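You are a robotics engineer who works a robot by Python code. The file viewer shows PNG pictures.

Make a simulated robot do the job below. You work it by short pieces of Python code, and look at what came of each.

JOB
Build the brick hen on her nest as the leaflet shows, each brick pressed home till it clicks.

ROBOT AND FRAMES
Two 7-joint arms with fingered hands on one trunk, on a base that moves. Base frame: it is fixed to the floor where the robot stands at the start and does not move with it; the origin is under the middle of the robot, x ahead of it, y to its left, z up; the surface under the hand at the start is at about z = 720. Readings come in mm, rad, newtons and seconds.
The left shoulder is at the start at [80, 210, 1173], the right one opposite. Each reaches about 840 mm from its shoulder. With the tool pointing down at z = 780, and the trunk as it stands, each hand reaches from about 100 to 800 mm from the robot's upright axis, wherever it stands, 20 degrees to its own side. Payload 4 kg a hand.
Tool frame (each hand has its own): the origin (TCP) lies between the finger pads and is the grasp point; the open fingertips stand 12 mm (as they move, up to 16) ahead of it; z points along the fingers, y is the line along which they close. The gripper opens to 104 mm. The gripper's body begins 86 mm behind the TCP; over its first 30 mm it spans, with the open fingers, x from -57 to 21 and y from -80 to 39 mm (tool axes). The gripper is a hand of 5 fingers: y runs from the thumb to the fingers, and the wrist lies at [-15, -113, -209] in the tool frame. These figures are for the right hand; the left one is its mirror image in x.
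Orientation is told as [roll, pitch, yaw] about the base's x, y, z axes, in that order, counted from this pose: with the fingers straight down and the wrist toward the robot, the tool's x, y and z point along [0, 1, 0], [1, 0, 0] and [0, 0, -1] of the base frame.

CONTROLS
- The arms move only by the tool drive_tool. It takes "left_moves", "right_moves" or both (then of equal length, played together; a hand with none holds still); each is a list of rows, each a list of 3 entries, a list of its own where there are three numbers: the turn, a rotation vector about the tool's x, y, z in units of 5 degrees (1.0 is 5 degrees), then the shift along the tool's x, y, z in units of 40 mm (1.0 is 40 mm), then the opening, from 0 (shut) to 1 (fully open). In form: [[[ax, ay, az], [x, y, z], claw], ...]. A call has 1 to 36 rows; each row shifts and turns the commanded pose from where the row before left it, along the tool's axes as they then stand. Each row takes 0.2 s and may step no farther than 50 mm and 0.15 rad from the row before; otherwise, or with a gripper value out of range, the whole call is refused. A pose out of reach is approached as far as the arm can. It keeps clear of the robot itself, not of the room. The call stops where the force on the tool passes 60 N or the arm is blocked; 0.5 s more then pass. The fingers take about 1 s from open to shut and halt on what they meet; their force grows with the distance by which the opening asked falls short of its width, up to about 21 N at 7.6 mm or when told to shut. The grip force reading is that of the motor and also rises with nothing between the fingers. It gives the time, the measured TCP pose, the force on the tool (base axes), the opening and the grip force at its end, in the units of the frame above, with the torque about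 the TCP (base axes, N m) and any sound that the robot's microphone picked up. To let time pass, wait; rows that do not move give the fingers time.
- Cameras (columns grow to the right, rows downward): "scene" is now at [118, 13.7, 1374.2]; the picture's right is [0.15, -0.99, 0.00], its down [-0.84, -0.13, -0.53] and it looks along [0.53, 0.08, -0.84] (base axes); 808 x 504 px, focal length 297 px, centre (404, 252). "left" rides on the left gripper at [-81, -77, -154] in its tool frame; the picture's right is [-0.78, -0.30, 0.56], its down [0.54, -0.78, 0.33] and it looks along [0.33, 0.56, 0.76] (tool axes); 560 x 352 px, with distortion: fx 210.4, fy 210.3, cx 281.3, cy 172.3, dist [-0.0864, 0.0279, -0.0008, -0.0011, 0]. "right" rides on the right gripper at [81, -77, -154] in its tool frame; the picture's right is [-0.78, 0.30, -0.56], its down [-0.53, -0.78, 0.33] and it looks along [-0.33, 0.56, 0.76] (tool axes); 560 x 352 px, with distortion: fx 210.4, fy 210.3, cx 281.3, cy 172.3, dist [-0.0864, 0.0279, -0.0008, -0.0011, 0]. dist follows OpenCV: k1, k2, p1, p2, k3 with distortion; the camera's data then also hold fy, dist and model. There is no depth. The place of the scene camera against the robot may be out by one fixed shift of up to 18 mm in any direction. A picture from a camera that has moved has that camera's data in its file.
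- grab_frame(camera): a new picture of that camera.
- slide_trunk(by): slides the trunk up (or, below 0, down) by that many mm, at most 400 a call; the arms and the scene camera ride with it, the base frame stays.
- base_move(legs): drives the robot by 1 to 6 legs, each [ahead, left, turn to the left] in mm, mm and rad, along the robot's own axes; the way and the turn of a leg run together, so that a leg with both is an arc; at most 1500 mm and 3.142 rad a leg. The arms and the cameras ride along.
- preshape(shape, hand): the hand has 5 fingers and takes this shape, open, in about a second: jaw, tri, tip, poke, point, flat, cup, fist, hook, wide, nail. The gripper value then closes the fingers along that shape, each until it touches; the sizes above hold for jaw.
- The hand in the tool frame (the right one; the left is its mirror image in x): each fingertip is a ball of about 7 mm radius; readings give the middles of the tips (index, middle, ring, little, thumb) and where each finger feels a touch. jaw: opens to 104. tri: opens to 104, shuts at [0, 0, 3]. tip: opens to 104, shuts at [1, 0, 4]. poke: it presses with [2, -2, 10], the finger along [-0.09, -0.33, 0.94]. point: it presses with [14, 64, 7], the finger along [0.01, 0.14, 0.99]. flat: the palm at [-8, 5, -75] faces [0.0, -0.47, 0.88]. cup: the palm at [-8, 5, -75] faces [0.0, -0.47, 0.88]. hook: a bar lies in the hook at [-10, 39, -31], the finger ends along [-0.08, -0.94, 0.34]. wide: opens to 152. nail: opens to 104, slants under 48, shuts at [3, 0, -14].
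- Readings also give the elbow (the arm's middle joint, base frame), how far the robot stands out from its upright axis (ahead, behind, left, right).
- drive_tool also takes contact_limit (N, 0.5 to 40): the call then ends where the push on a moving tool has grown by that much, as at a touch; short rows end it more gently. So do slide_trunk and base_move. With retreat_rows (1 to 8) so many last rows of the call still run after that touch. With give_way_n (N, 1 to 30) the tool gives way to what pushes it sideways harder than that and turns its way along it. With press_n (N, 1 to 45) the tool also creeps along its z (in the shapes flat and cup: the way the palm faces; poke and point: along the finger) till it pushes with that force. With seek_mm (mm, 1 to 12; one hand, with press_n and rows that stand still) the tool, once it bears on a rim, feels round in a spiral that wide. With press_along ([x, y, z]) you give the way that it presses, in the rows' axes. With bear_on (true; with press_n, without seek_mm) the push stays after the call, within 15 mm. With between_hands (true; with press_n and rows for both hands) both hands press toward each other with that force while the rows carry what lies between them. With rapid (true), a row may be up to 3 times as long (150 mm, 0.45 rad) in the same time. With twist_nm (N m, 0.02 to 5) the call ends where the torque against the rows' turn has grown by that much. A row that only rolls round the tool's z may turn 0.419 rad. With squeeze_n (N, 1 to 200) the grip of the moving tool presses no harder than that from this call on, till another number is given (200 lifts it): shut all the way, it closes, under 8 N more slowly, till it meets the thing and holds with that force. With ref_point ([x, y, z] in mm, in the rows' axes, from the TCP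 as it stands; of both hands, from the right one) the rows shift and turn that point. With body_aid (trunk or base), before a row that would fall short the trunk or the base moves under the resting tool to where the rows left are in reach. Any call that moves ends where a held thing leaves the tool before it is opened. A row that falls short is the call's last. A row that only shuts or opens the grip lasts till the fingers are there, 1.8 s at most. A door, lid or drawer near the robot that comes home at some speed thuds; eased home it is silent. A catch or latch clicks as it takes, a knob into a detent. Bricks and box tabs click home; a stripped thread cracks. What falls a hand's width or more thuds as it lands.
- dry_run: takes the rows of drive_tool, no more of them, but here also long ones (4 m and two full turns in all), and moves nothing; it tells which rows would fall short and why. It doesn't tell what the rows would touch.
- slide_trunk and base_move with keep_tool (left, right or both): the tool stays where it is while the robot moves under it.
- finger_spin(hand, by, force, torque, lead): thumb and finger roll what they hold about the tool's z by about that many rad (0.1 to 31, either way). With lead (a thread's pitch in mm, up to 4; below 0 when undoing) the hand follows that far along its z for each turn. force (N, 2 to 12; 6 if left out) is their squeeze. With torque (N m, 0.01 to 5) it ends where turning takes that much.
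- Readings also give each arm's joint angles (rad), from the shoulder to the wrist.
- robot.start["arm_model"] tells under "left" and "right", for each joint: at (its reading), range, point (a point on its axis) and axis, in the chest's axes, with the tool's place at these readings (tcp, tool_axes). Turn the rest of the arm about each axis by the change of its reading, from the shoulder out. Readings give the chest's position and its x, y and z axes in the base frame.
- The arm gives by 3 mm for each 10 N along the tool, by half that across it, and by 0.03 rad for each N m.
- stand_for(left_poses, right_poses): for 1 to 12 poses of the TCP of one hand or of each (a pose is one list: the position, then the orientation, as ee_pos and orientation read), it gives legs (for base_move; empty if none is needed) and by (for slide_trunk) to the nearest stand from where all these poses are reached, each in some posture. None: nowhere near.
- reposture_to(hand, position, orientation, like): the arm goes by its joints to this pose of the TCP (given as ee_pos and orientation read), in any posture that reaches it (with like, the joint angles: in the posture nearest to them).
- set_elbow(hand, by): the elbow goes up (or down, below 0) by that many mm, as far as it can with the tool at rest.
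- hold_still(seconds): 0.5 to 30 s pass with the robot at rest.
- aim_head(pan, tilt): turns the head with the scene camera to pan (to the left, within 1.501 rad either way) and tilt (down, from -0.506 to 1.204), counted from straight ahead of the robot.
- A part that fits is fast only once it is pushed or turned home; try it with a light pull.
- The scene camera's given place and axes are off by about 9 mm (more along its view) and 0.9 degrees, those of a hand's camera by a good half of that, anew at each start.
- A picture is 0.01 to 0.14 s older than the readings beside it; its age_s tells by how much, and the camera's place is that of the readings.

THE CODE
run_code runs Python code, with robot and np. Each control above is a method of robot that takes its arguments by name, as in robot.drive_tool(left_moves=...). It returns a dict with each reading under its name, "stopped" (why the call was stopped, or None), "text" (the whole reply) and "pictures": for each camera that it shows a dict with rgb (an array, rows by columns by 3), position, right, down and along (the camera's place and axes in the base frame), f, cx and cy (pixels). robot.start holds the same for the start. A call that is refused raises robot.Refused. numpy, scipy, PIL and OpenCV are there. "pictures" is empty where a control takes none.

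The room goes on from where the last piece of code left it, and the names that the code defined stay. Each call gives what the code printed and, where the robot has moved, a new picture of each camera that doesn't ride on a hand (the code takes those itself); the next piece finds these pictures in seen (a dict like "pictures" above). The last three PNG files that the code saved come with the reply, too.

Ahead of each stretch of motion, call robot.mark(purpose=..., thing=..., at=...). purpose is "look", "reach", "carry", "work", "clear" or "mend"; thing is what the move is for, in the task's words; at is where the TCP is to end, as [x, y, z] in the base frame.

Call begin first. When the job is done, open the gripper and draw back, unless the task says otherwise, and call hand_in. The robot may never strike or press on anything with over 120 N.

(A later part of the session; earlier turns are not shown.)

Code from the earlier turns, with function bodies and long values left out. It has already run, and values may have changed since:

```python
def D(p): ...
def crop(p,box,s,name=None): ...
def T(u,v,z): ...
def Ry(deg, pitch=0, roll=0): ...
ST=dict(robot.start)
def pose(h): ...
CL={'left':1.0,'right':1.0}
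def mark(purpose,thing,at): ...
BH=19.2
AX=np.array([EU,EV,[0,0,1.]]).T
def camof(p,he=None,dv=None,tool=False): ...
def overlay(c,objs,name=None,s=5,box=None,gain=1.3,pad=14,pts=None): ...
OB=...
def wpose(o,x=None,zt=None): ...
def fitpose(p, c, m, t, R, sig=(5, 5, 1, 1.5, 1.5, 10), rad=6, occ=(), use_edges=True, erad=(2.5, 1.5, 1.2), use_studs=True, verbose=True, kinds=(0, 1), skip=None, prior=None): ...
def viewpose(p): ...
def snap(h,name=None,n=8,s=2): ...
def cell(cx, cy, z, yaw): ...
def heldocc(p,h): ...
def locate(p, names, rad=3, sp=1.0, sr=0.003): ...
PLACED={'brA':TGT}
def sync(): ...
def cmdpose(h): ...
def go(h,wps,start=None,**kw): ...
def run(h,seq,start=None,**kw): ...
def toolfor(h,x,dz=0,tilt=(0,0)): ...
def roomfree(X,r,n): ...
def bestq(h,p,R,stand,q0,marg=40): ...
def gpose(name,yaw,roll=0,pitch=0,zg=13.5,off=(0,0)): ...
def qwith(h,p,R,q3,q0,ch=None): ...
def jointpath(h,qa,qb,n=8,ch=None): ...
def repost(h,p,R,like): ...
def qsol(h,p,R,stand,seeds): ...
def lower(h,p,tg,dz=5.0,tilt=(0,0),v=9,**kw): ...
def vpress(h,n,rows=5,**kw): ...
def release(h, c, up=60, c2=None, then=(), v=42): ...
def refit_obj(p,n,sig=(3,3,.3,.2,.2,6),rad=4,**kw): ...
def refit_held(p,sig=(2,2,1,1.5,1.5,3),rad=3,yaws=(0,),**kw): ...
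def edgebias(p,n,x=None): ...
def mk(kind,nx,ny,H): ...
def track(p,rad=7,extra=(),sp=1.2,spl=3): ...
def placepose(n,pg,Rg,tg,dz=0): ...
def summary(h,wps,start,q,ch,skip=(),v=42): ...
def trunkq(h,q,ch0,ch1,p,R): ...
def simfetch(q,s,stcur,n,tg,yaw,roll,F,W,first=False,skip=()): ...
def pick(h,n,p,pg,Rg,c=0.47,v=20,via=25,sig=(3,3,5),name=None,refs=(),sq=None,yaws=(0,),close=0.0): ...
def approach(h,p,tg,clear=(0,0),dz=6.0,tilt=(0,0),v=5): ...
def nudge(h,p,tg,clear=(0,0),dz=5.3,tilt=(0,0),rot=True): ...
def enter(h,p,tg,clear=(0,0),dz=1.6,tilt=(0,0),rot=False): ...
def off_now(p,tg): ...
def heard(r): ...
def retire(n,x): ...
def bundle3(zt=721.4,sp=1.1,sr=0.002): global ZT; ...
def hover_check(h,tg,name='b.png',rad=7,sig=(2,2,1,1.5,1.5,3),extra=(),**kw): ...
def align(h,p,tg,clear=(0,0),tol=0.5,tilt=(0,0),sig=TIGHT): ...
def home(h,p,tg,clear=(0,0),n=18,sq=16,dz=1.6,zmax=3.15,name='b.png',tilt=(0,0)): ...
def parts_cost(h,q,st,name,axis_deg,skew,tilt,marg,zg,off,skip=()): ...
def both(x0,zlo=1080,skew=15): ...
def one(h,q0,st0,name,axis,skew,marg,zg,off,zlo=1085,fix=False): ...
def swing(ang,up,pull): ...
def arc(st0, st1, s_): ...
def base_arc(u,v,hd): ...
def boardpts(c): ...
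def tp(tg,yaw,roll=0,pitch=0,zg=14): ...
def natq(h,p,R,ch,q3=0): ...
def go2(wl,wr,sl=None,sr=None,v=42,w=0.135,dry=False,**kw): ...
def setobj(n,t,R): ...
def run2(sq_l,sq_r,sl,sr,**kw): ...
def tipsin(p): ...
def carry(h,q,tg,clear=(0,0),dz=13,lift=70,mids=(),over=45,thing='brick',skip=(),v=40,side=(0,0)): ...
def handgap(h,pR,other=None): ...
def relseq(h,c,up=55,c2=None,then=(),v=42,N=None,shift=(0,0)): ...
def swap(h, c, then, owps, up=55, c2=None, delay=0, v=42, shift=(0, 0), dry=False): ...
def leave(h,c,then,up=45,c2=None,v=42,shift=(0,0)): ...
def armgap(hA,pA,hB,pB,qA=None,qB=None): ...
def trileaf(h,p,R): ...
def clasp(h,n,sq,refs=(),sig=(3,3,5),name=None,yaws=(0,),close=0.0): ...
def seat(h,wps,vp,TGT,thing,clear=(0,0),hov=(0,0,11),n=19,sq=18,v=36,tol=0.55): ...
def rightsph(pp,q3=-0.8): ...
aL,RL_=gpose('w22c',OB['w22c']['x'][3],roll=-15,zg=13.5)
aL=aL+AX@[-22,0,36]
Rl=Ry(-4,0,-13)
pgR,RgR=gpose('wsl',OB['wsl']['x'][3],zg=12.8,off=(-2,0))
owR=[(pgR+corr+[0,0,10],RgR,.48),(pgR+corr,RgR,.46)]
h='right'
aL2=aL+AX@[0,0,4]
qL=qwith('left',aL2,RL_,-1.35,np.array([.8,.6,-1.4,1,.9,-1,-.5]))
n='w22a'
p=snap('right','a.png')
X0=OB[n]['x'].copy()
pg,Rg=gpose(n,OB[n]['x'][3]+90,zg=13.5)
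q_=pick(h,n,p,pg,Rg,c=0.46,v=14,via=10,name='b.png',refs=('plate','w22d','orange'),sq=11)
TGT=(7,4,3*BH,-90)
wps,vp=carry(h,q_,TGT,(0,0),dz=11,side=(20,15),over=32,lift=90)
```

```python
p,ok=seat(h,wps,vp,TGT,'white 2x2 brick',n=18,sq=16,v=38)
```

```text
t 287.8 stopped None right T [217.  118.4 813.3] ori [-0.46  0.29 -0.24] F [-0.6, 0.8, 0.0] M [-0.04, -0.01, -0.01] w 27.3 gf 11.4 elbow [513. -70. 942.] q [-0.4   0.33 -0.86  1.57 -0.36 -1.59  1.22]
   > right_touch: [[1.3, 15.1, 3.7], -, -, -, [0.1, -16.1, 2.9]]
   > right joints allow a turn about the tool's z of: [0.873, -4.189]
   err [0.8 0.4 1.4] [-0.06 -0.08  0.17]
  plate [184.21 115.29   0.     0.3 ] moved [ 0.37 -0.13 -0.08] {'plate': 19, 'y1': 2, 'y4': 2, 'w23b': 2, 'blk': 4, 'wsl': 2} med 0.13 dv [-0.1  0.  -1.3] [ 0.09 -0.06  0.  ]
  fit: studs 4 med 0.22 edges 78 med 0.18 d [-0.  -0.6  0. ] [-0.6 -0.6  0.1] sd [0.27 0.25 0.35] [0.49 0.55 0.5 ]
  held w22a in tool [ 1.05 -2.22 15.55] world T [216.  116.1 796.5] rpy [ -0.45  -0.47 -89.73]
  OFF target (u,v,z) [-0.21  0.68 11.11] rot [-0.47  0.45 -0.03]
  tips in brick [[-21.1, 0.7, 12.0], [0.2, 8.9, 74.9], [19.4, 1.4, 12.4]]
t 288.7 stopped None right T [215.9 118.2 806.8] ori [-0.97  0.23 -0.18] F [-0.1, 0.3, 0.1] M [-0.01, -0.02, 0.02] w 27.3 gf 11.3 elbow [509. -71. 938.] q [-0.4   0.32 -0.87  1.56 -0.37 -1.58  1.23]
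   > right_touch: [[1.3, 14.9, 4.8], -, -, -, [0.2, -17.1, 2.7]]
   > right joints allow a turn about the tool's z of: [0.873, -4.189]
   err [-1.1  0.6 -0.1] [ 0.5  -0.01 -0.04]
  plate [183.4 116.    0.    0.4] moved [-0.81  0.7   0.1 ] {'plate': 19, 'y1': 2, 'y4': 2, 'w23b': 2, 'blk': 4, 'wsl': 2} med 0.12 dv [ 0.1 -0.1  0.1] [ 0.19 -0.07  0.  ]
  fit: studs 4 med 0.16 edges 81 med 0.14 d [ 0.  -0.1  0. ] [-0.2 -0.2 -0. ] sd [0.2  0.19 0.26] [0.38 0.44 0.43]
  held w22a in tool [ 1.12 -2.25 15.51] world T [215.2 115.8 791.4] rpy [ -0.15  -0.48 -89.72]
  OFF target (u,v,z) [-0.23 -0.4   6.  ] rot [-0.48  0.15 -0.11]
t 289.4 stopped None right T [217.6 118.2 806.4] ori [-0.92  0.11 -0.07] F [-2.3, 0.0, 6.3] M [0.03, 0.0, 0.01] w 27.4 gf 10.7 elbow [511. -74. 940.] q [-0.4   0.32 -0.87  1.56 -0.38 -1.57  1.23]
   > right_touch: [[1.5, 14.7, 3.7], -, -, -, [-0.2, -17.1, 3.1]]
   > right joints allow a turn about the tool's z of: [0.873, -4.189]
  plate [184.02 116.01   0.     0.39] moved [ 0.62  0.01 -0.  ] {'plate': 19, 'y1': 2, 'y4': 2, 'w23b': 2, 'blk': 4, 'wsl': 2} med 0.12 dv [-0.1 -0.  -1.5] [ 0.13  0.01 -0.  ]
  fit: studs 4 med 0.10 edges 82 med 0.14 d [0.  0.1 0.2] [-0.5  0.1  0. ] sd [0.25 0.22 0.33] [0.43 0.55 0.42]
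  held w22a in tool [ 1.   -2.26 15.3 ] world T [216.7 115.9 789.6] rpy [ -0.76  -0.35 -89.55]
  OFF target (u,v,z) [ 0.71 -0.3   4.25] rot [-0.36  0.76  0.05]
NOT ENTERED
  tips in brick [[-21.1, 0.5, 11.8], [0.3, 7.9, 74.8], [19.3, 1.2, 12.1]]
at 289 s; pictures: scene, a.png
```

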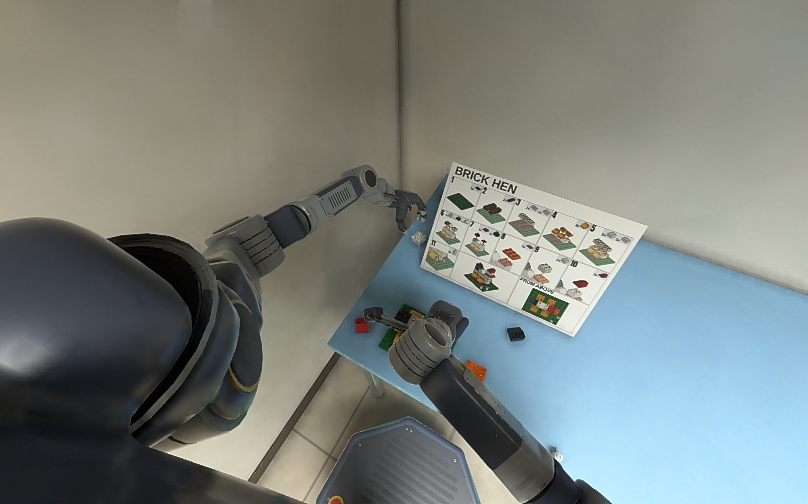

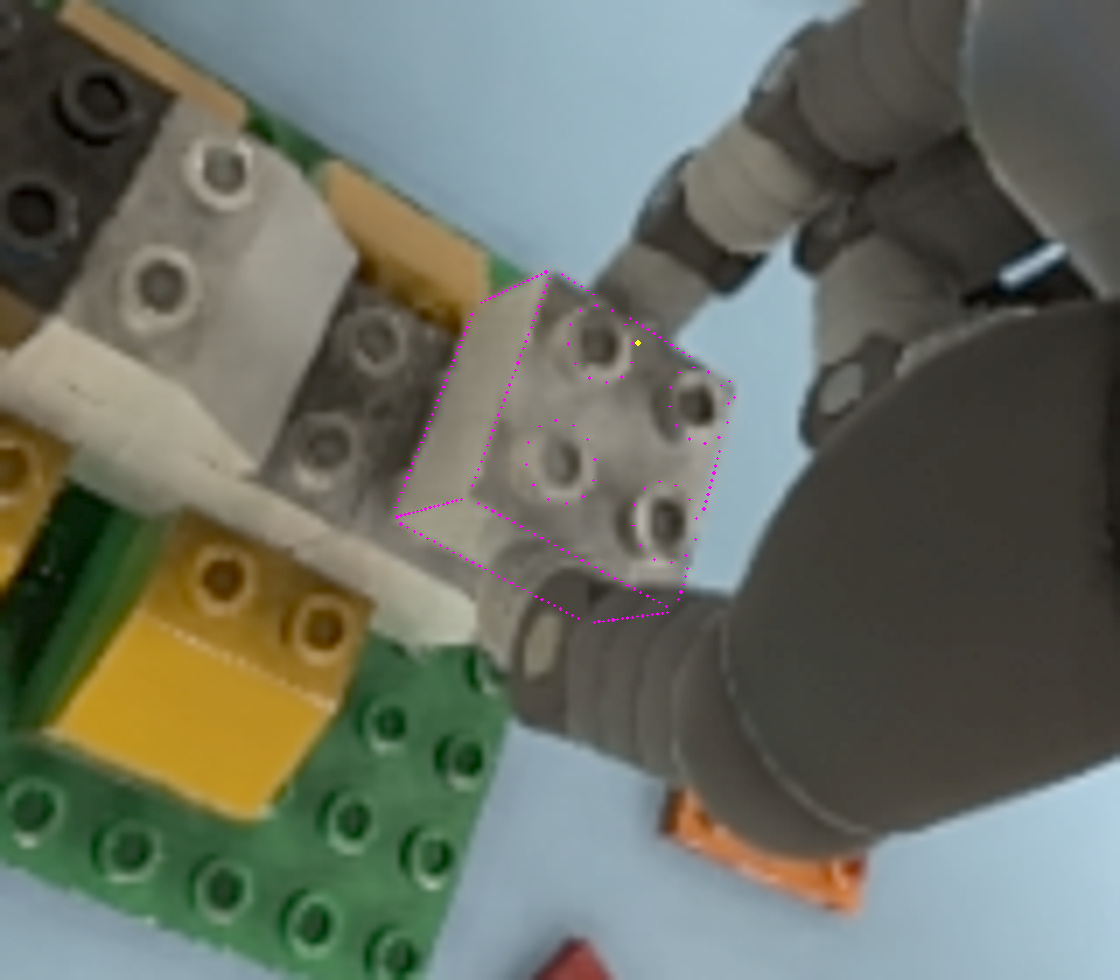

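```python
def slidein(h,p,tg,gain=1.3,ease=1.6):
    d,a=off_now(p,tg); s=cmdpose(h); sh=AX@np.r_[-d[:2]*gain,0]
    run(h,[(s[0]+sh*0.7+[0,0,ease],s[1],CL[h]),(s[0]+sh+[0,0,0.2],s[1],CL[h])],start=s)
    p=hover_check(h,tg,name=None,rad=4,sig=(.5,.5,.4,.6,1,1)); return p,off_now(p,tg)[0]
def finish(h,tg,n=18,sq=16,name='b.png'):
    r=vpress(h,n,5,**({} if sq is None else dict(squeeze_n=sq)))
    p=hover_check(h,tg,name=name,rad=4,sig=(1.5,1.5,2,2,2,3)); print('CLICK' if heard(r) else 'NO CLICK'); return p,heard(r)
p,d=slidein(h,p,TGT)
if d[2]<3.3: p,ok=finish(h,TGT)
```

```text
t 290.0 stopped None right T [217.3 118.4 806.5] ori [-0.92  0.11 -0.18] F [-1.6, -0.8, 4.6] M [0.0, -0.01, 0.0] w 27.4 gf 10.9 elbow [511. -70. 944.] q [-0.4   0.32 -0.87  1.56 -0.38 -1.57  1.23]
   > right_touch: [[1.3, 13.8, 3.6], -, -, -, [0.2, -16.8, 3.4]]
   > right joints allow a turn about the tool's z of: [0.873, -4.189]
  plate [184.11 116.07   0.     0.37] moved [ 0.09  0.07 -0.03] {'plate': 19, 'y1': 2, 'y4': 2, 'w23b': 2, 'blk': 4, 'wsl': 2} med 0.13 dv [-0.  -0.  -1.5] [ 0.13 -0.05  0.  ]
  fit: studs 4 med 0.18 edges 81 med 0.16 d [0.1 0.  0.1] [-0.4  0.3  0.3] sd [0.25 0.22 0.33] [0.43 0.56 0.42]
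  held w22a in tool [ 0.99 -2.36 15.22] world T [216.5 116.  789.8] rpy [-1.070e+00 -4.000e-02 -8.935e+01]
  OFF target (u,v,z) [ 0.44 -0.25  4.44] rot [-0.05  1.07  0.28]
at 290 s; pictures: scene
```

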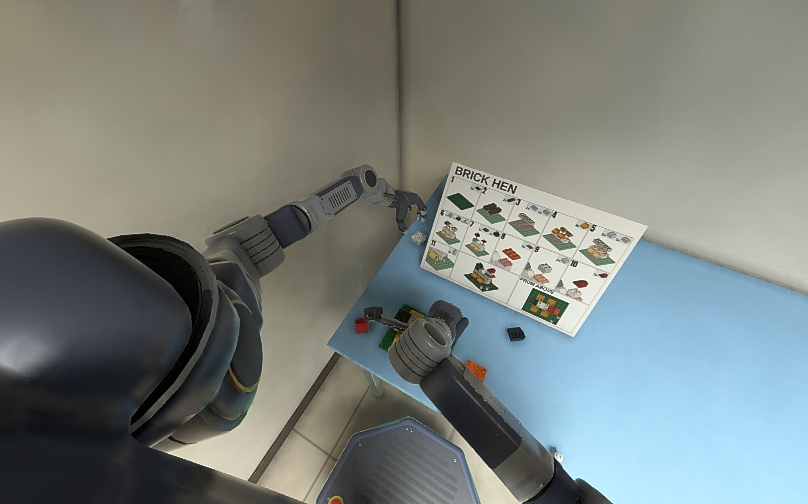

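```python
d,a=off_now(p,TGT); s=cmdpose(h); print((s[0]-viewpose(p)[0])@AX)
vp=viewpose(p); tgt=vp[0]+AX@[-0.75,0.2,1.3]
run(h,[(tgt,s[1],CL[h])],start=(s[0],s[1]))
p=hover_check(h,TGT,rad=4,sig=(.5,.5,.3,.6,1,1))
```

```text
[-0.99417693 -0.34093797 -1.86735194]
t 290.4 stopped None right T [216.5 119.8 805.8] ori [-0.97  0.29 -0.18] F [0.3, -0.7, -0.1] M [0.0, 0.01, 0.06] w 27.4 gf 10.6 elbow [507. -69. 941.] q [-0.4   0.32 -0.86  1.56 -0.37 -1.58  1.23]
   > right_touch: [[1.6, 14.8, 4.0], -, -, -, [0.4, -17.1, 3.2]]
   > right joints allow a turn about the tool's z of: [0.873, -4.189]
  plate [184.58 116.84   0.     0.52] moved [0.47 0.76 0.15] {'plate': 19, 'y1': 2, 'y4': 2, 'w23b': 2, 'blk': 4, 'wsl': 2} med 0.10 dv [-0.1 -0.1  0.1] [ 0.19 -0.09  0.  ]
  fit: studs 4 med 0.14 edges 82 med 0.12 d [ 0.3 -0.3 -0.1] [ 0.1 -0.5 -0.4] sd [0.23 0.2  0.26] [0.42 0.56 0.43]
  held w22a in tool [ 1.34 -2.65 15.34] world T [215.4 117.  790.5] rpy [ -0.87  -0.62 -89.76]
  OFF target (u,v,z) [-1.16 -0.09  5.17] rot [-0.63  0.87 -0.28]
at 290 s; pictures: scene, b.png
```

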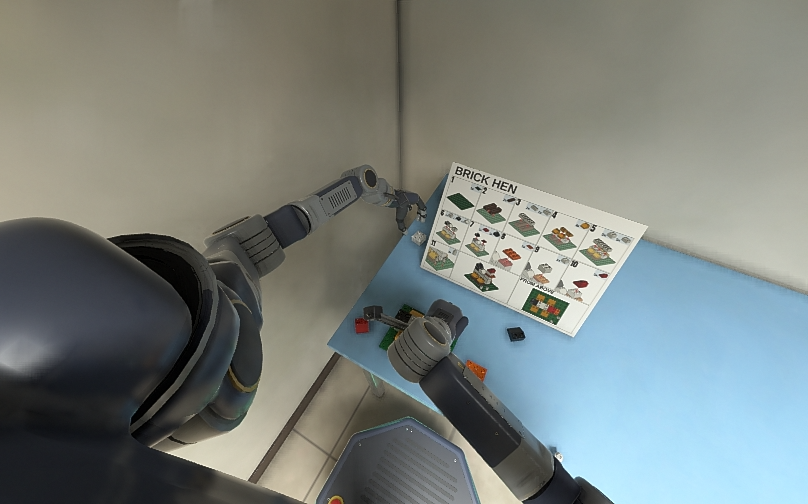

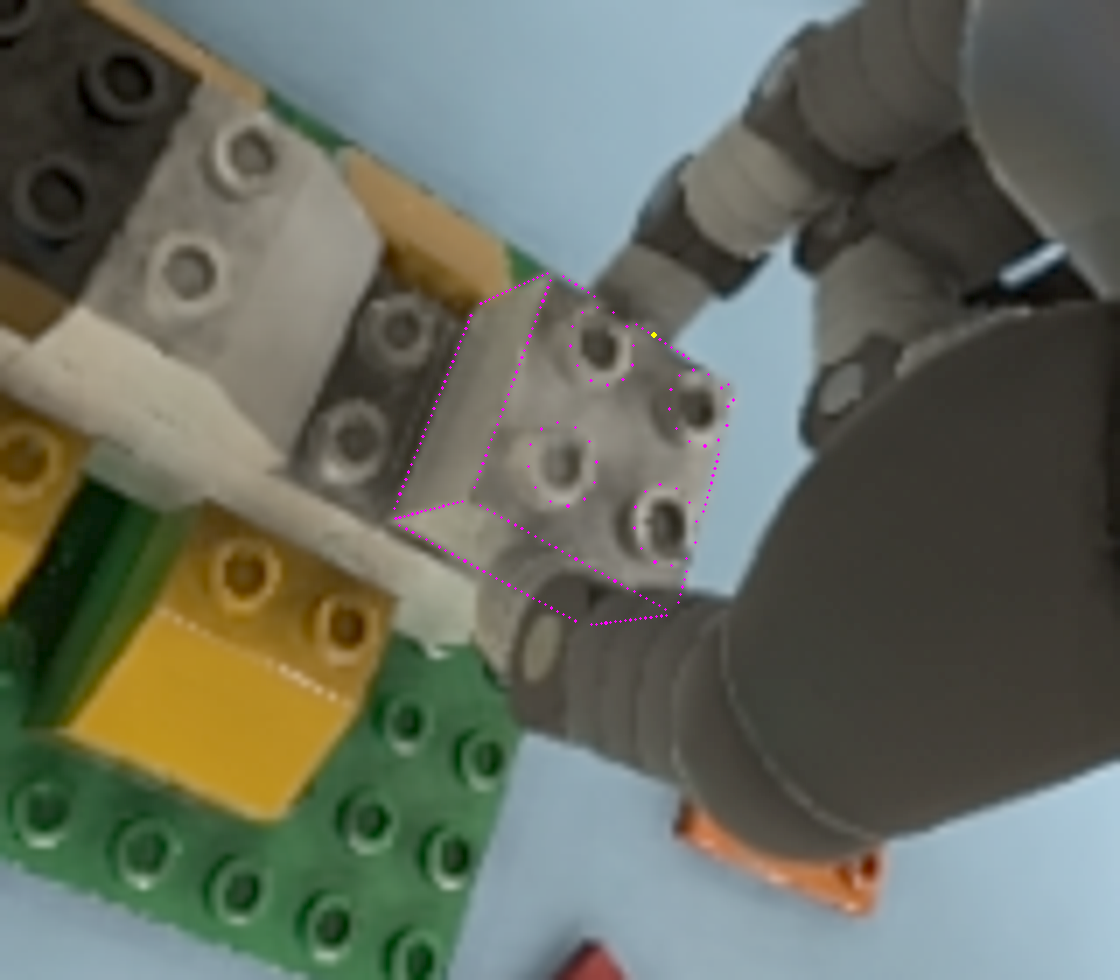

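```python
p,ok=home(h,p,TGT,clear=(-1,0),n=18,sq=16); tipsin(p)
```

```text
t 291.1 stopped None right T [216.1 118.7 803.4] ori [-0.92  0.11 -0.07] F [-1.3, 0.6, 2.3] M [0.03, 0.02, 0.01] w 27.4 gf 11.0 elbow [511. -70. 936.] q [-0.4   0.32 -0.87  1.55 -0.38 -1.57  1.23]
   > right_touch: [[1.5, 13.9, 3.9], -, -, -, [0.8, -16.9, 3.6]]
   > right joints allow a turn about the tool's z of: [0.873, -4.189]
  plate [183.89 116.18   0.     0.6 ] moved [-0.69 -0.66  0.08] {'plate': 19, 'y1': 2, 'y4': 2, 'w23b': 2, 'blk': 4, 'wsl': 2} med 0.11 dv [0.1 0.1 0.8] [ 0.17 -0.   -0.  ]
  fit: studs 4 med 0.10 edges 79 med 0.12 d [-0.1  0.   0.1] [-0.2  0.  -0.1] sd [0.26 0.22 0.33] [0.43 0.57 0.42]
  held w22a in tool [ 1.31 -2.56 15.27] world T [215.2 116.3 789. ] rpy [ -1.16  -0.47 -89.76]
  OFF target (u,v,z) [-0.73 -0.25  3.59] rot [-0.48  1.16 -0.37]
NOT ENTERED
  tips in brick [[-21.3, 0.7, 11.8], [0.2, 7.7, 74.8], [20.1, 0.4, 12.3]]
at 291 s; pictures: scene
```

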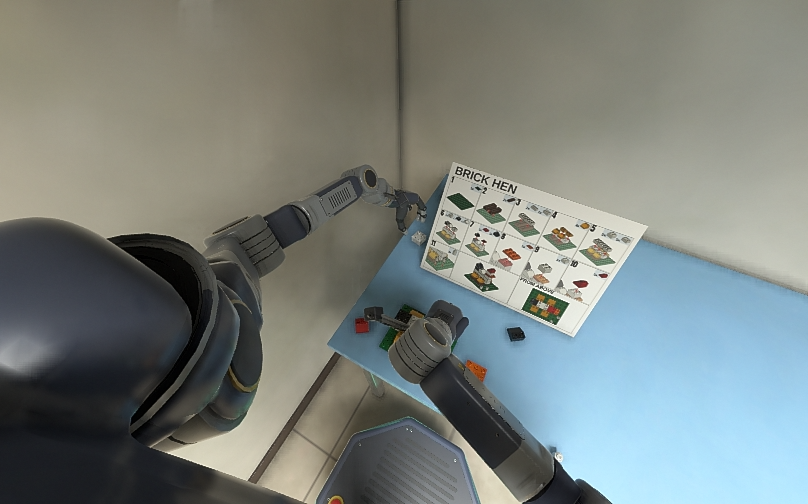

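```python
r=vpress(h,18,5,squeeze_n=16,shift=(0.4,0.1,0))
p=hover_check(h,TGT,rad=4,sig=(1.5,1.5,2,2,2,3)); print('CLICK' if heard(r) else 'NO CLICK')
```

```text
t 292.3 stopped None right T [216.8 119.3 799.5] ori [-0.52 -0.17  0.05] F [-2.1, 1.4, 16.8] M [0.03, 0.05, 0.0] w 27.3 gf 16.3 elbow [509. -75. 941.] q [-0.4   0.31 -0.86  1.54 -0.38 -1.54  1.24]
   > right_touch: [[-0.5, 13.5, 3.9], -, -, -, [-0.4, -18.3, 2.8]]
   > right joints allow a turn about the tool's z of: [2.269, -4.189]
   > heard: click
   tips [[0.5, 17.8, 3.5], [-9.1, -2.0, -59.2], [-0.1, -23.7, 2.9]]
  plate [184.59 116.22   0.     0.67] moved [0.7  0.04 0.07] {'plate': 19, 'y1': 2, 'y4': 2, 'w23b': 1, 'blk': 4, 'wsl': 2} med 0.08 dv [-0.1 -0.  -0.3] [ 0.16 -0.13 -0.  ]
  fit: studs 4 med 0.17 edges 76 med 0.21 d [ 0.9 -0.2  2. ] [-0.1 -0.  -0.4] sd [0.57 0.47 0.86] [0.65 0.82 0.53]
  held w22a in tool [ 1.47 -3.42 13.25] world T [215.3 115.9 785.9] rpy [ -1.48  -0.25 -90.06]
  OFF target (u,v,z) [-1.26 -0.68  0.53] rot [-0.25  1.48 -0.74]
CLICK
at 292 s; pictures: scene, b.png
```

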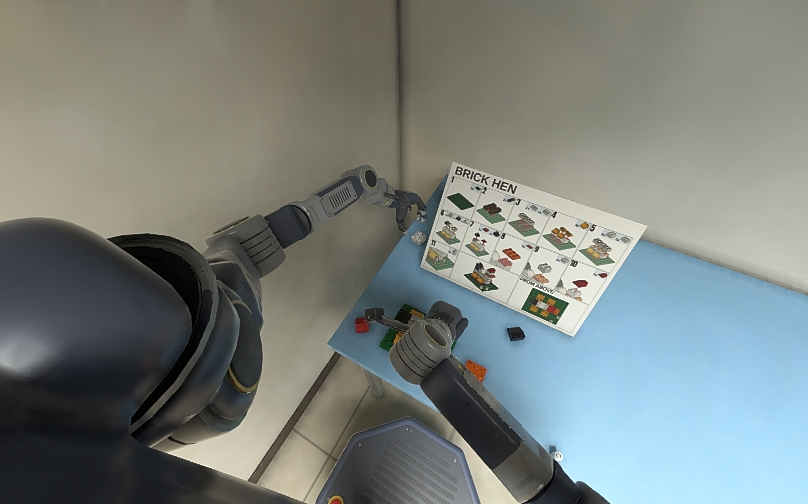

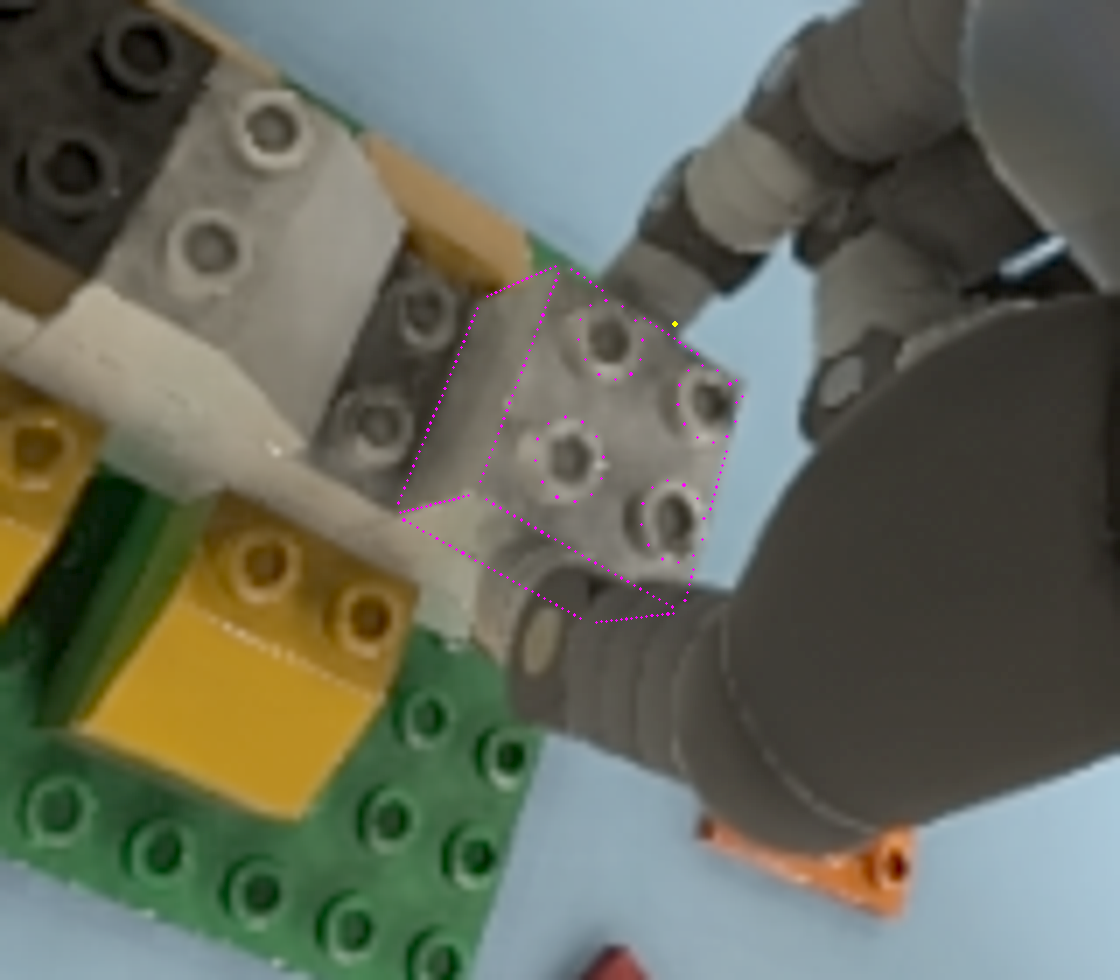

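```python
PLACED['w22a']=TGT; sync()
n='bsl'
for rl in (0,-8,-14):
    pg,Rg=gpose(n,OB[n]['x'][3],roll=rl,zg=13,off=(-2,0))
    s,sq=relseq('right',0.44,42,None,[(T(320,170,860),Ry(65,0,rl/2),.5),(pg+AX@[-3,-12,75],Rg,.5),(pg+[0,0,26],Rg,.5),(pg,Rg,.5)])
    print(armgap('right',tp((2,4,4*BH+15,0),0,rl),'left',pose('left')))
```

```text
err 0 leaf 41 wall 327 brick 11 body 81 lim 0.28(j6) step 0.23 q [ 0.11  0.77 -0.68  0.65  1.08 -1.56 -1.97] el [ 562.   39. 1003.]
(np.float64(63.0), (np.int64(18), np.int64(32)))
    err 0 leaf 41 wall 327 brick 11 body 80 lim 0.33(j6) step 0.23 q [ 0.21  0.66 -0.68  0.83  1.06 -1.52 -2.03] el [576.  11. 983.]
(np.float64(52.0), (np.int64(18), np.int64(32)))
    err 0 leaf 41 wall 327 brick 11 body 79 lim 0.37(j6) step 0.23 q [ 0.27  0.59 -0.67  0.93  1.04 -1.48 -2.1 ] el [581. -11. 971.]
(np.float64(38.0), (np.int64(17), np.int64(29)))
at 292 s; pictures: scene
```

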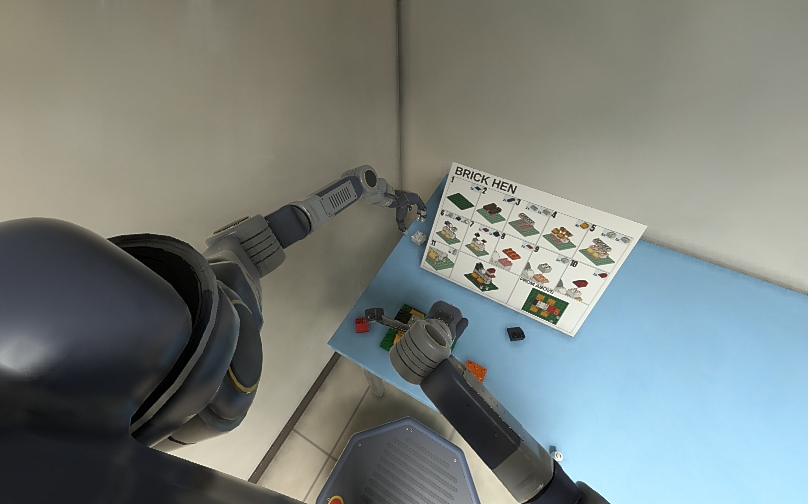

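```python
pg,Rg=gpose(n,OB[n]['x'][3],zg=13,off=(-2,0))
mark('reach','black slope',pg)
leave('right',0.44,[(T(320,170,860),Ry(65),.5),(pg+AX@[-3,-12,75],Rg,.5),(pg+[0,0,26],Rg,.5)],up=42)
p=snap('right','a.png'); track(p,4); locate(p,['plate','redp','orange','w22a','blk','wsl','egg1'],rad=4,sp=1.5); refit_obj(p,n,rad=4)
overlay(camof(p),[(OB[n]['m'],wpose(OB[n]))],'b.png',s=8,pad=35,gain=2.0)
```

```text
err 0 leaf 52 wall 327 brick 29 body 81 lim 0.28(j6) step 0.23 q [ 0.14  0.76 -0.69  0.76  1.07 -1.62 -1.91] el [ 568.   37. 1002.]
t 297.6 stopped None right T [381.1 241.2 764.8] ori [-2.3000e-01 -6.0000e-02  1.2552e+02] F [0.1, 0.7, 0.6] M [-0.02, 0.01, 0.0] w 50.7 gf 0.0 elbow [572.  36. 996.] q [ 0.16  0.74 -0.7   0.8   1.07 -1.63 -1.89]
   > right joints allow a turn about the tool's z of: [4.712, -1.222]
  plate [184.86 117.58   0.     0.46] moved [ 0.27  1.36 -0.21] {'plate': 25, 'y2': 2, 'y3': 2, 'w22a': 4} med 0.12 dv [-0.  -0.2 -1.7] [0.18 0.1  0.01]
{'plate': 25, 'redp': 4, 'orange': 6, 'w22a': 4, 'blk': 0, 'wsl': 0, 'egg1': 0}
{'plate': 25, 'redp': 4, 'orange': 6, 'w22a': 4, 'blk': 0, 'wsl': 0, 'egg1': 0}
  located: n 39 med 0.16 dv [ 1.1 -0.6 -0.9] [ 0.18 -0.03 -0.19]
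  fit: studs 2 med 0.12 edges 140 med 0.13 d [ 0.4 -0.9  0. ] [-0.  -0.   0.1] sd [0.17 0.17 0.29] [0.19 0.19 0.56]
   bsl [381.1 242.7   0.  125.7] was [380.6 241.9   0.  125.6]
at 298 s; pictures: scene, a.png, b.png
```

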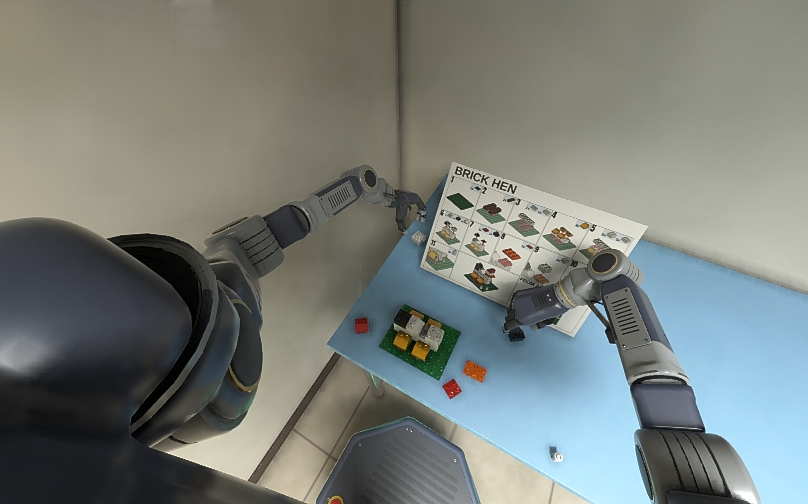

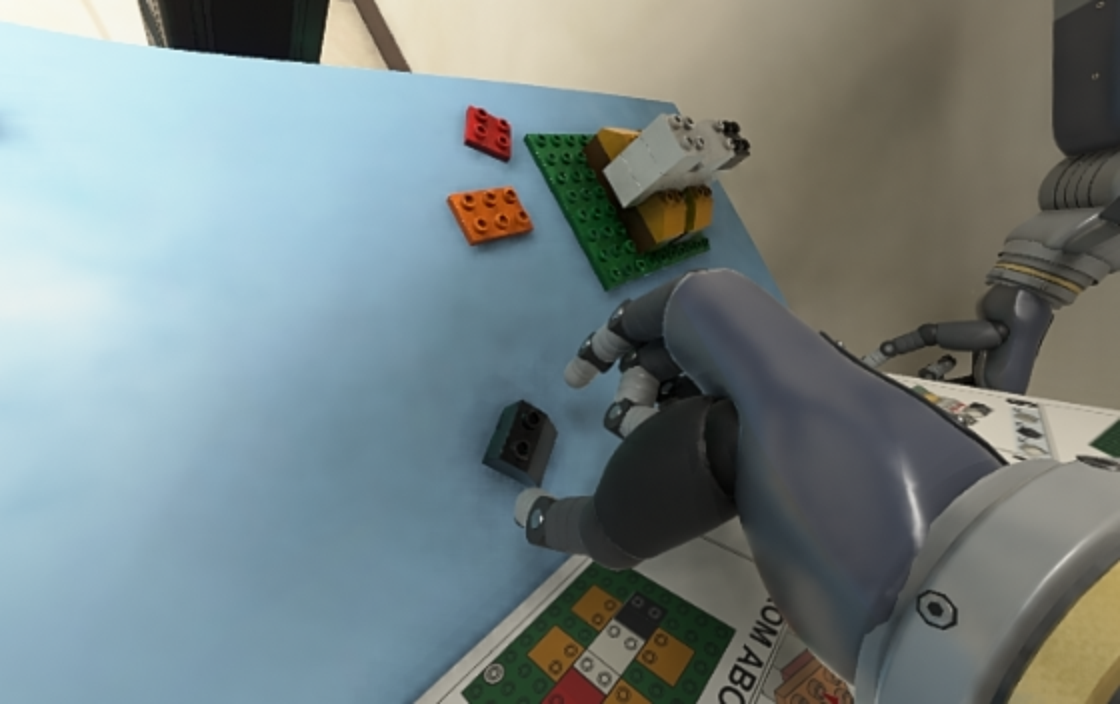

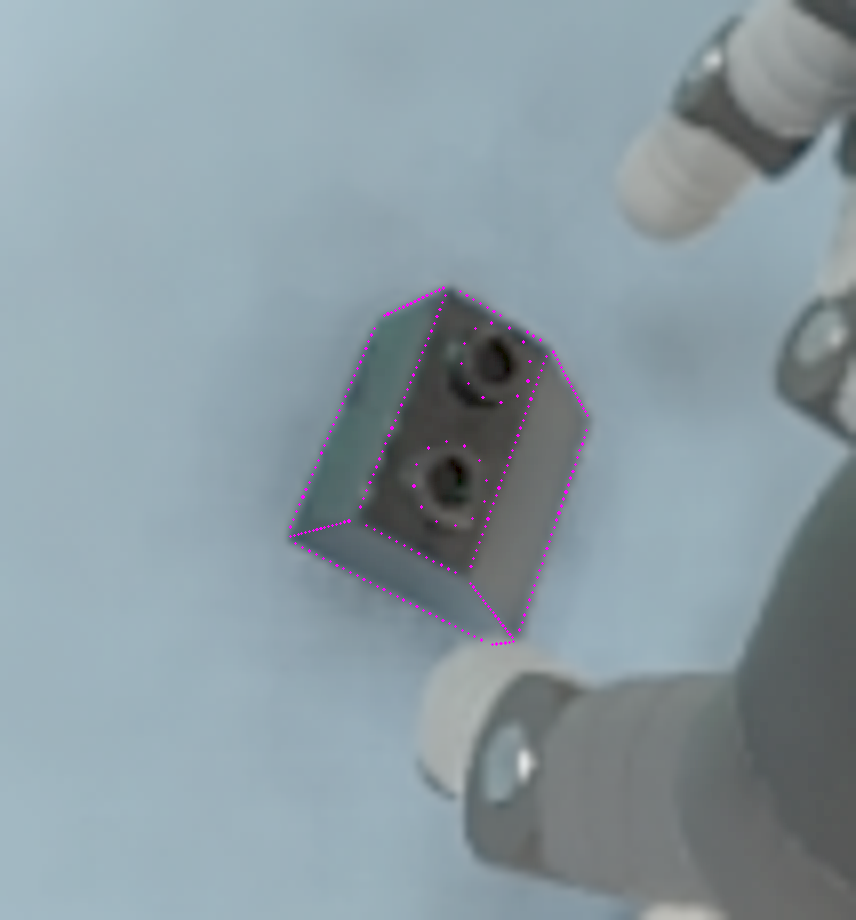

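```python
X0=OB[n]['x'].copy(); pg,Rg=gpose(n,OB[n]['x'][3],zg=13,off=(-2,0))
q_=pick(h,n,p,pg,Rg,c=0.46,v=14,via=10,name='b.png',refs=('plate','redp','orange'),sq=11); tipsin(q_); retire(n,X0)
TGT=(2,4,4*BH,0); vp=viewpose(q_)
wps,vp=carry(h,q_,TGT,(0,0),dz=11,side=(10,12),over=32,lift=45,mids=[(vp[0]+AX@[-30,-25,125],Ry(100),None),(T(230,185,868),Ry(50),None)])
print(armgap('right',wps[-1][:2],'left',pose('left')))
```

```text
t 298.8 stopped None right T [380.9 240.8 736.5] ori [  0.4    0.   125.98] F [0.2, 0.1, -0.6] M [-0.02, -0.01, 0.0] w 47.9 gf 0.0 elbow [ 566.   39. 1002.] q [ 0.12  0.76 -0.7   0.68  1.08 -1.57 -1.96]
   > right joints allow a turn about the tool's z of: [4.712, -0.873]
t 300.1 stopped None right T [381.  241.  736.6] ori [  0.4    0.   125.98] F [-0.1, -0.1, 0.2] M [-0.01, 0.0, -0.01] w 28.9 gf 10.7 elbow [ 566.   39. 1002.] q [ 0.12  0.76 -0.7   0.68  1.08 -1.57 -1.96]
   > right_touch: [[0.2, 14.8, 3.1], -, -, -, [-0.5, -16.7, 3.1]]
   > right joints allow a turn about the tool's z of: [4.712, -0.873]
   tips [[2.0, 19.5, 4.0], [-9.6, -4.3, -49.3], [-25.0, -6.5, -57.6], [-35.6, -7.9, -62.7], [0.0, -22.7, 3.4]]
{'plate': 28, 'redp': 4, 'orange': 6}
{'plate': 29, 'redp': 4, 'orange': 6}
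  located: n 39 med 0.11 dv [ 1.2 -0.2  1.1] [ 0.03 -0.01 -0.16]
  fit: studs 2 med 0.24 edges 103 med 0.15 d [-0.1 -1.1  0.1] [0.1 0.1 0.5] sd [0.24 0.34 0.37] [0.55 0.42 0.66]
  held bsl in tool [-2.24 -1.36 16.16] world T [382.1 243.3 721.5] rpy [8.0000e-02 1.1000e-01 1.2615e+02]
  tips in brick [[-4.1, 20.9, 12.1], [7.7, -2.9, 65.4], [-2.3, -21.3, 12.8]]
    err 0 leaf 50 wall 243 brick 33 body 84 lim 0.32(j6) step 0.22 q [-0.76  0.55 -0.64  1.32 -0.31 -1.62  1.31] el [438. -40. 964.]
    brick clearance (np.float64(7.250000000000025), 'blk', array([135., 119., 832.]))
(np.float64(65.0), (np.int64(18), np.int64(32)))
at 300 s; pictures: scene, b.png
```

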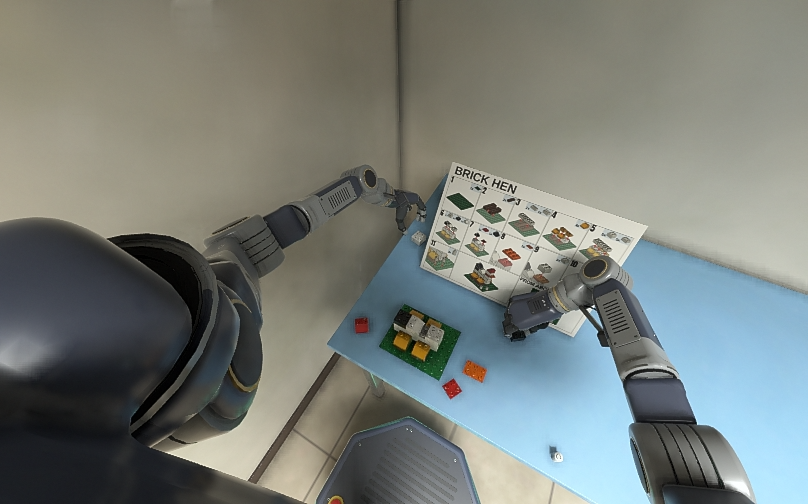

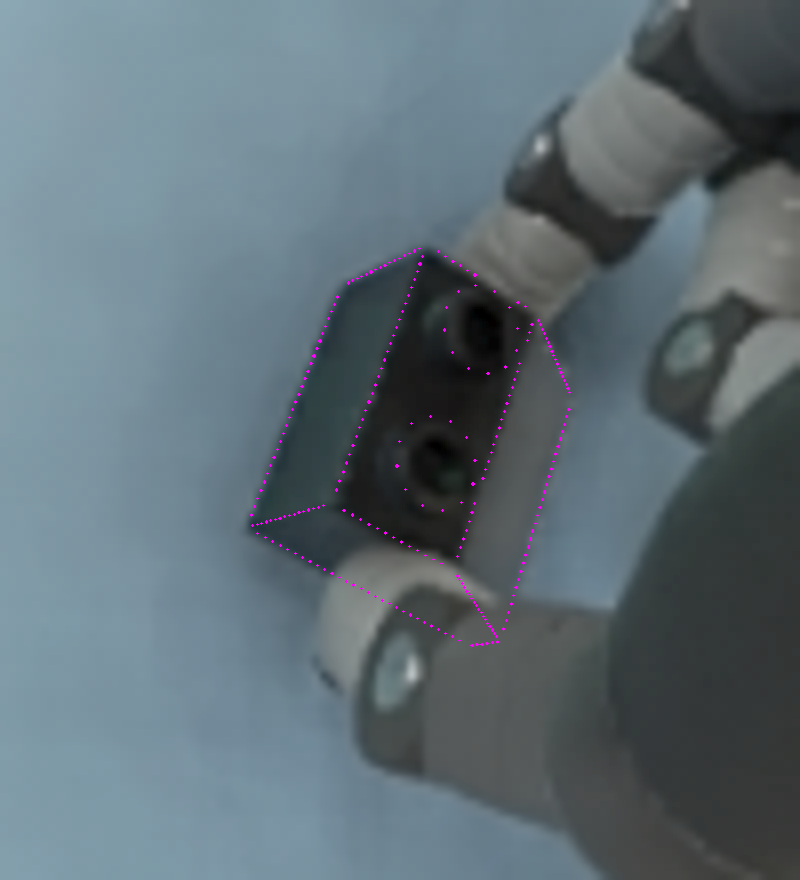

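```python
mark('carry','black slope',toolfor(h,cell(*TGT))[0])
go(h,wps,start=vp,v=40)
p=hover_check(h,TGT,name='b.png',sig=(.9,.9,.4,.7,.8,2)); tipsin(p); crop(p,(0,0,560,352),2,'a.png')
```

```text
t 304.6 stopped None right T [136.2 118.4 832.3] ori [0.17 0.06 0.33] F [-0.2, 0.3, -0.6] M [-0.01, 0.01, -0.04] w 28.9 gf 10.9 elbow [443. -36. 966.] q [-0.72  0.56 -0.7   1.33 -0.29 -1.62  1.33]
   > right_touch: [[1.4, 14.8, 4.7], -, -, -, [0.0, -16.2, 3.5]]
   > right joints allow a turn about the tool's z of: [1.571, -3.316]
   err [ 1.5 -0.2  0.6] [-0.05 -0.1  -0.2 ]
  plate [184.87 117.04   0.     0.74] moved [ 0.01 -0.53  0.28] {'plate': 24, 'y1': 2} med 0.09 dv [-0.   0.1 -1.6] [-0.1  -0.02 -0.  ]
  fit: studs 2 med 0.09 edges 107 med 0.13 d [-0.3 -0.2  0.1] [-0.1  0.3  0.4] sd [0.24 0.29 0.36] [0.5  0.43 0.55]
  held bsl in tool [-1.97 -1.6  16.05] world T [138.1 116.8 814.6] rpy [-0.11  0.22  1.07]
  OFF target (u,v,z) [ 1.23  0.41 10.04] rot [-0.11  0.21  0.34]
  tips in brick [[-3.7, 21.2, 12.0], [5.8, -1.6, 76.0], [-2.5, -20.2, 13.1]]
at 305 s; pictures: scene, b.png, a.png
```

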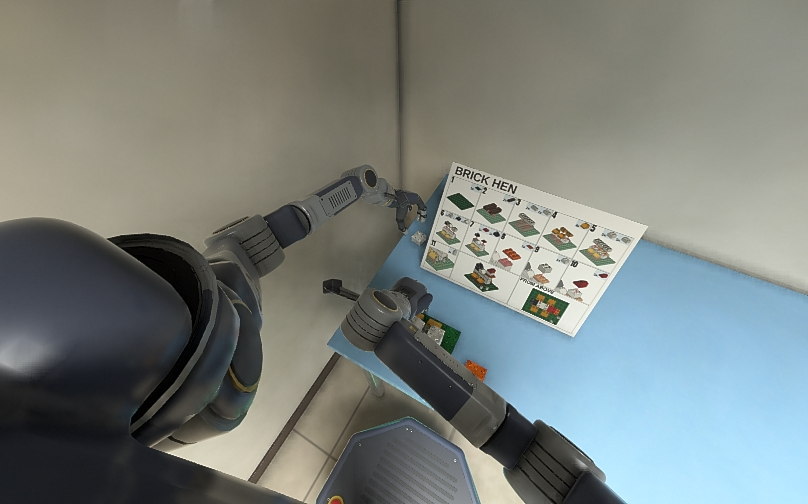

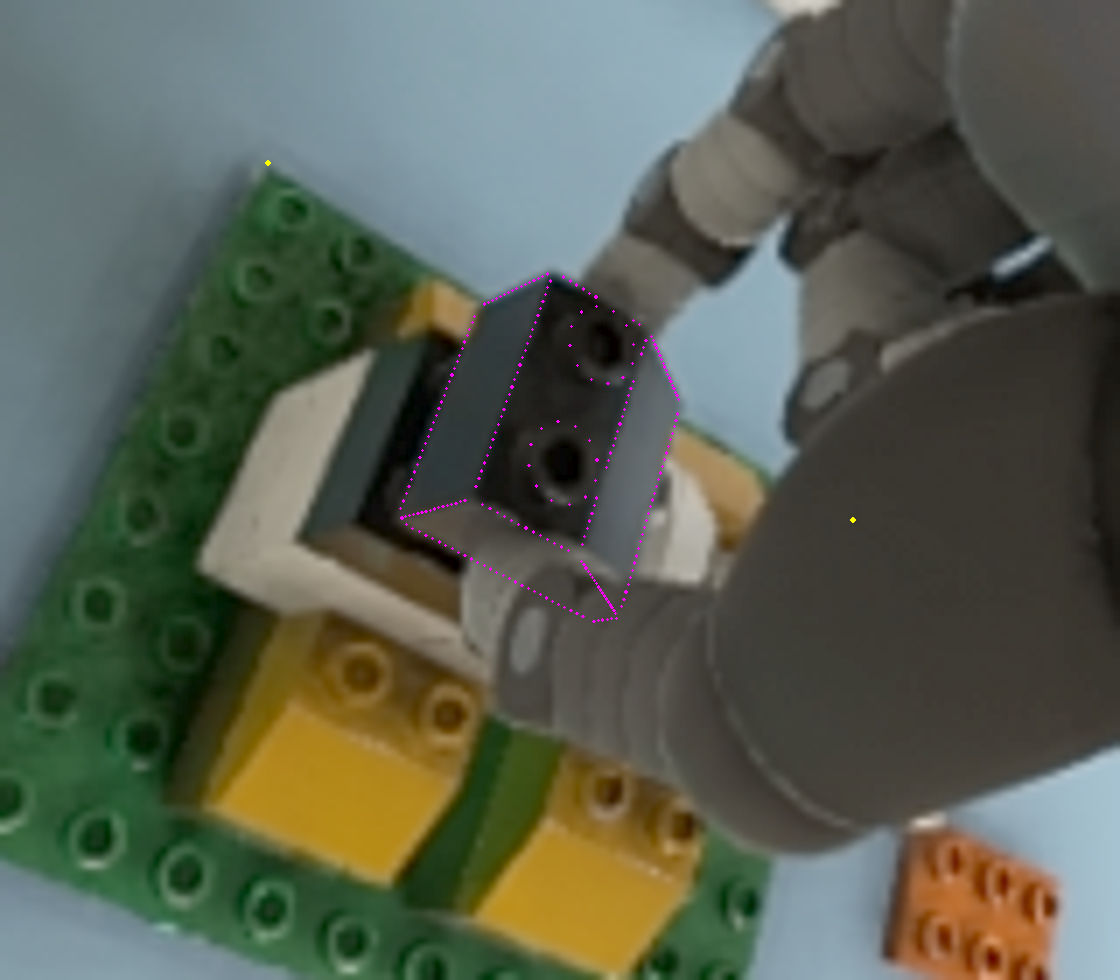

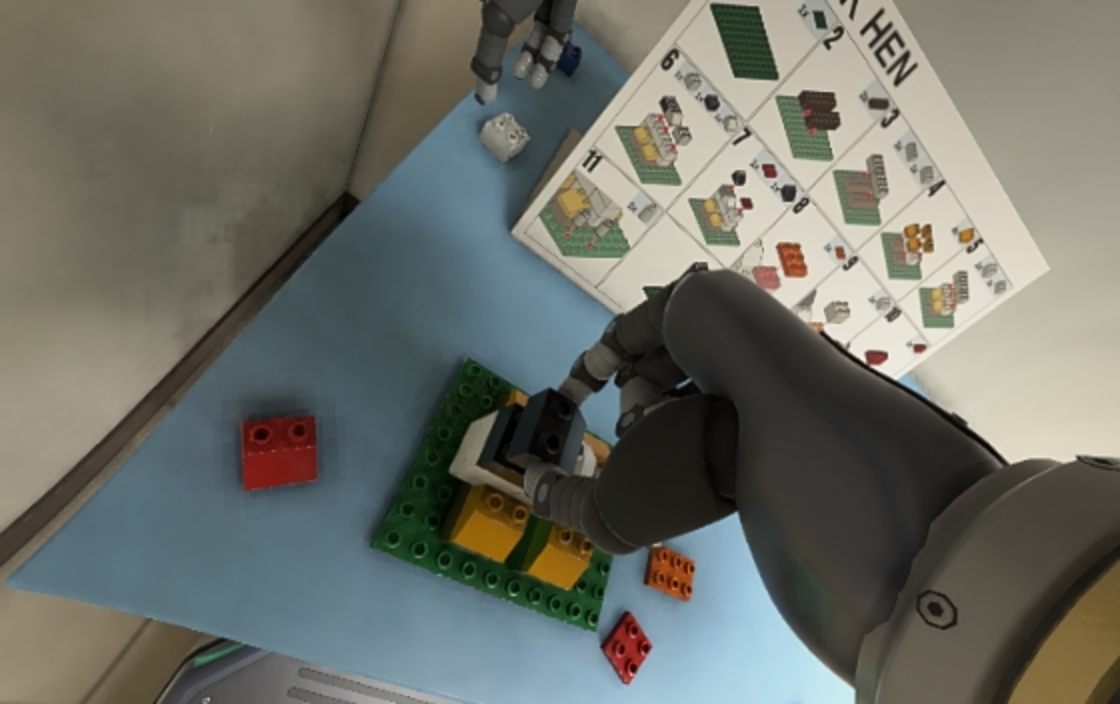

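```python
def under(p,n,name='b.png',gain=1.8):
    c=camof(p); occ=list(p.get('occ',[]))+[(OB[j]['m'],wpose(OB[j])) for j in PLACED if j!=n]
    t,R=fitpose(p,c,OB[n]['m'],*wpose(OB[n]),sig=(1.5,1.5,.05,.1,.1,.5),rad=2,occ=occ); d=(t-wpose(OB[n])[0])@AX; print('  under',n,d.round(2))
    if name: overlay(c,[(OB[n]['m'],wpose(OB[n]))],name,s=9,pad=25,gain=gain)
    return d
heldocc(p,h); under(p,'blk'); under(p,'w22b',None)
```

```text
fit: studs 0 med 0.00 edges 47 med 0.13 d [ 0.1  0.3 -0. ] [-0. -0.  0.] sd [0.2  0.28 0.05] [0.1  0.1  0.45]
  under blk [ 0.08  0.33 -0.  ]
  fit: studs 0 med 0.00 edges 23 med 0.11 d [-0.5  0.4 -0. ] [0.  0.  0.1] sd [0.7  0.66 0.05] [0.1  0.1  0.49]
  under w22b [-0.46  0.38 -0.  ]
at 305 s; pictures: b.png
```

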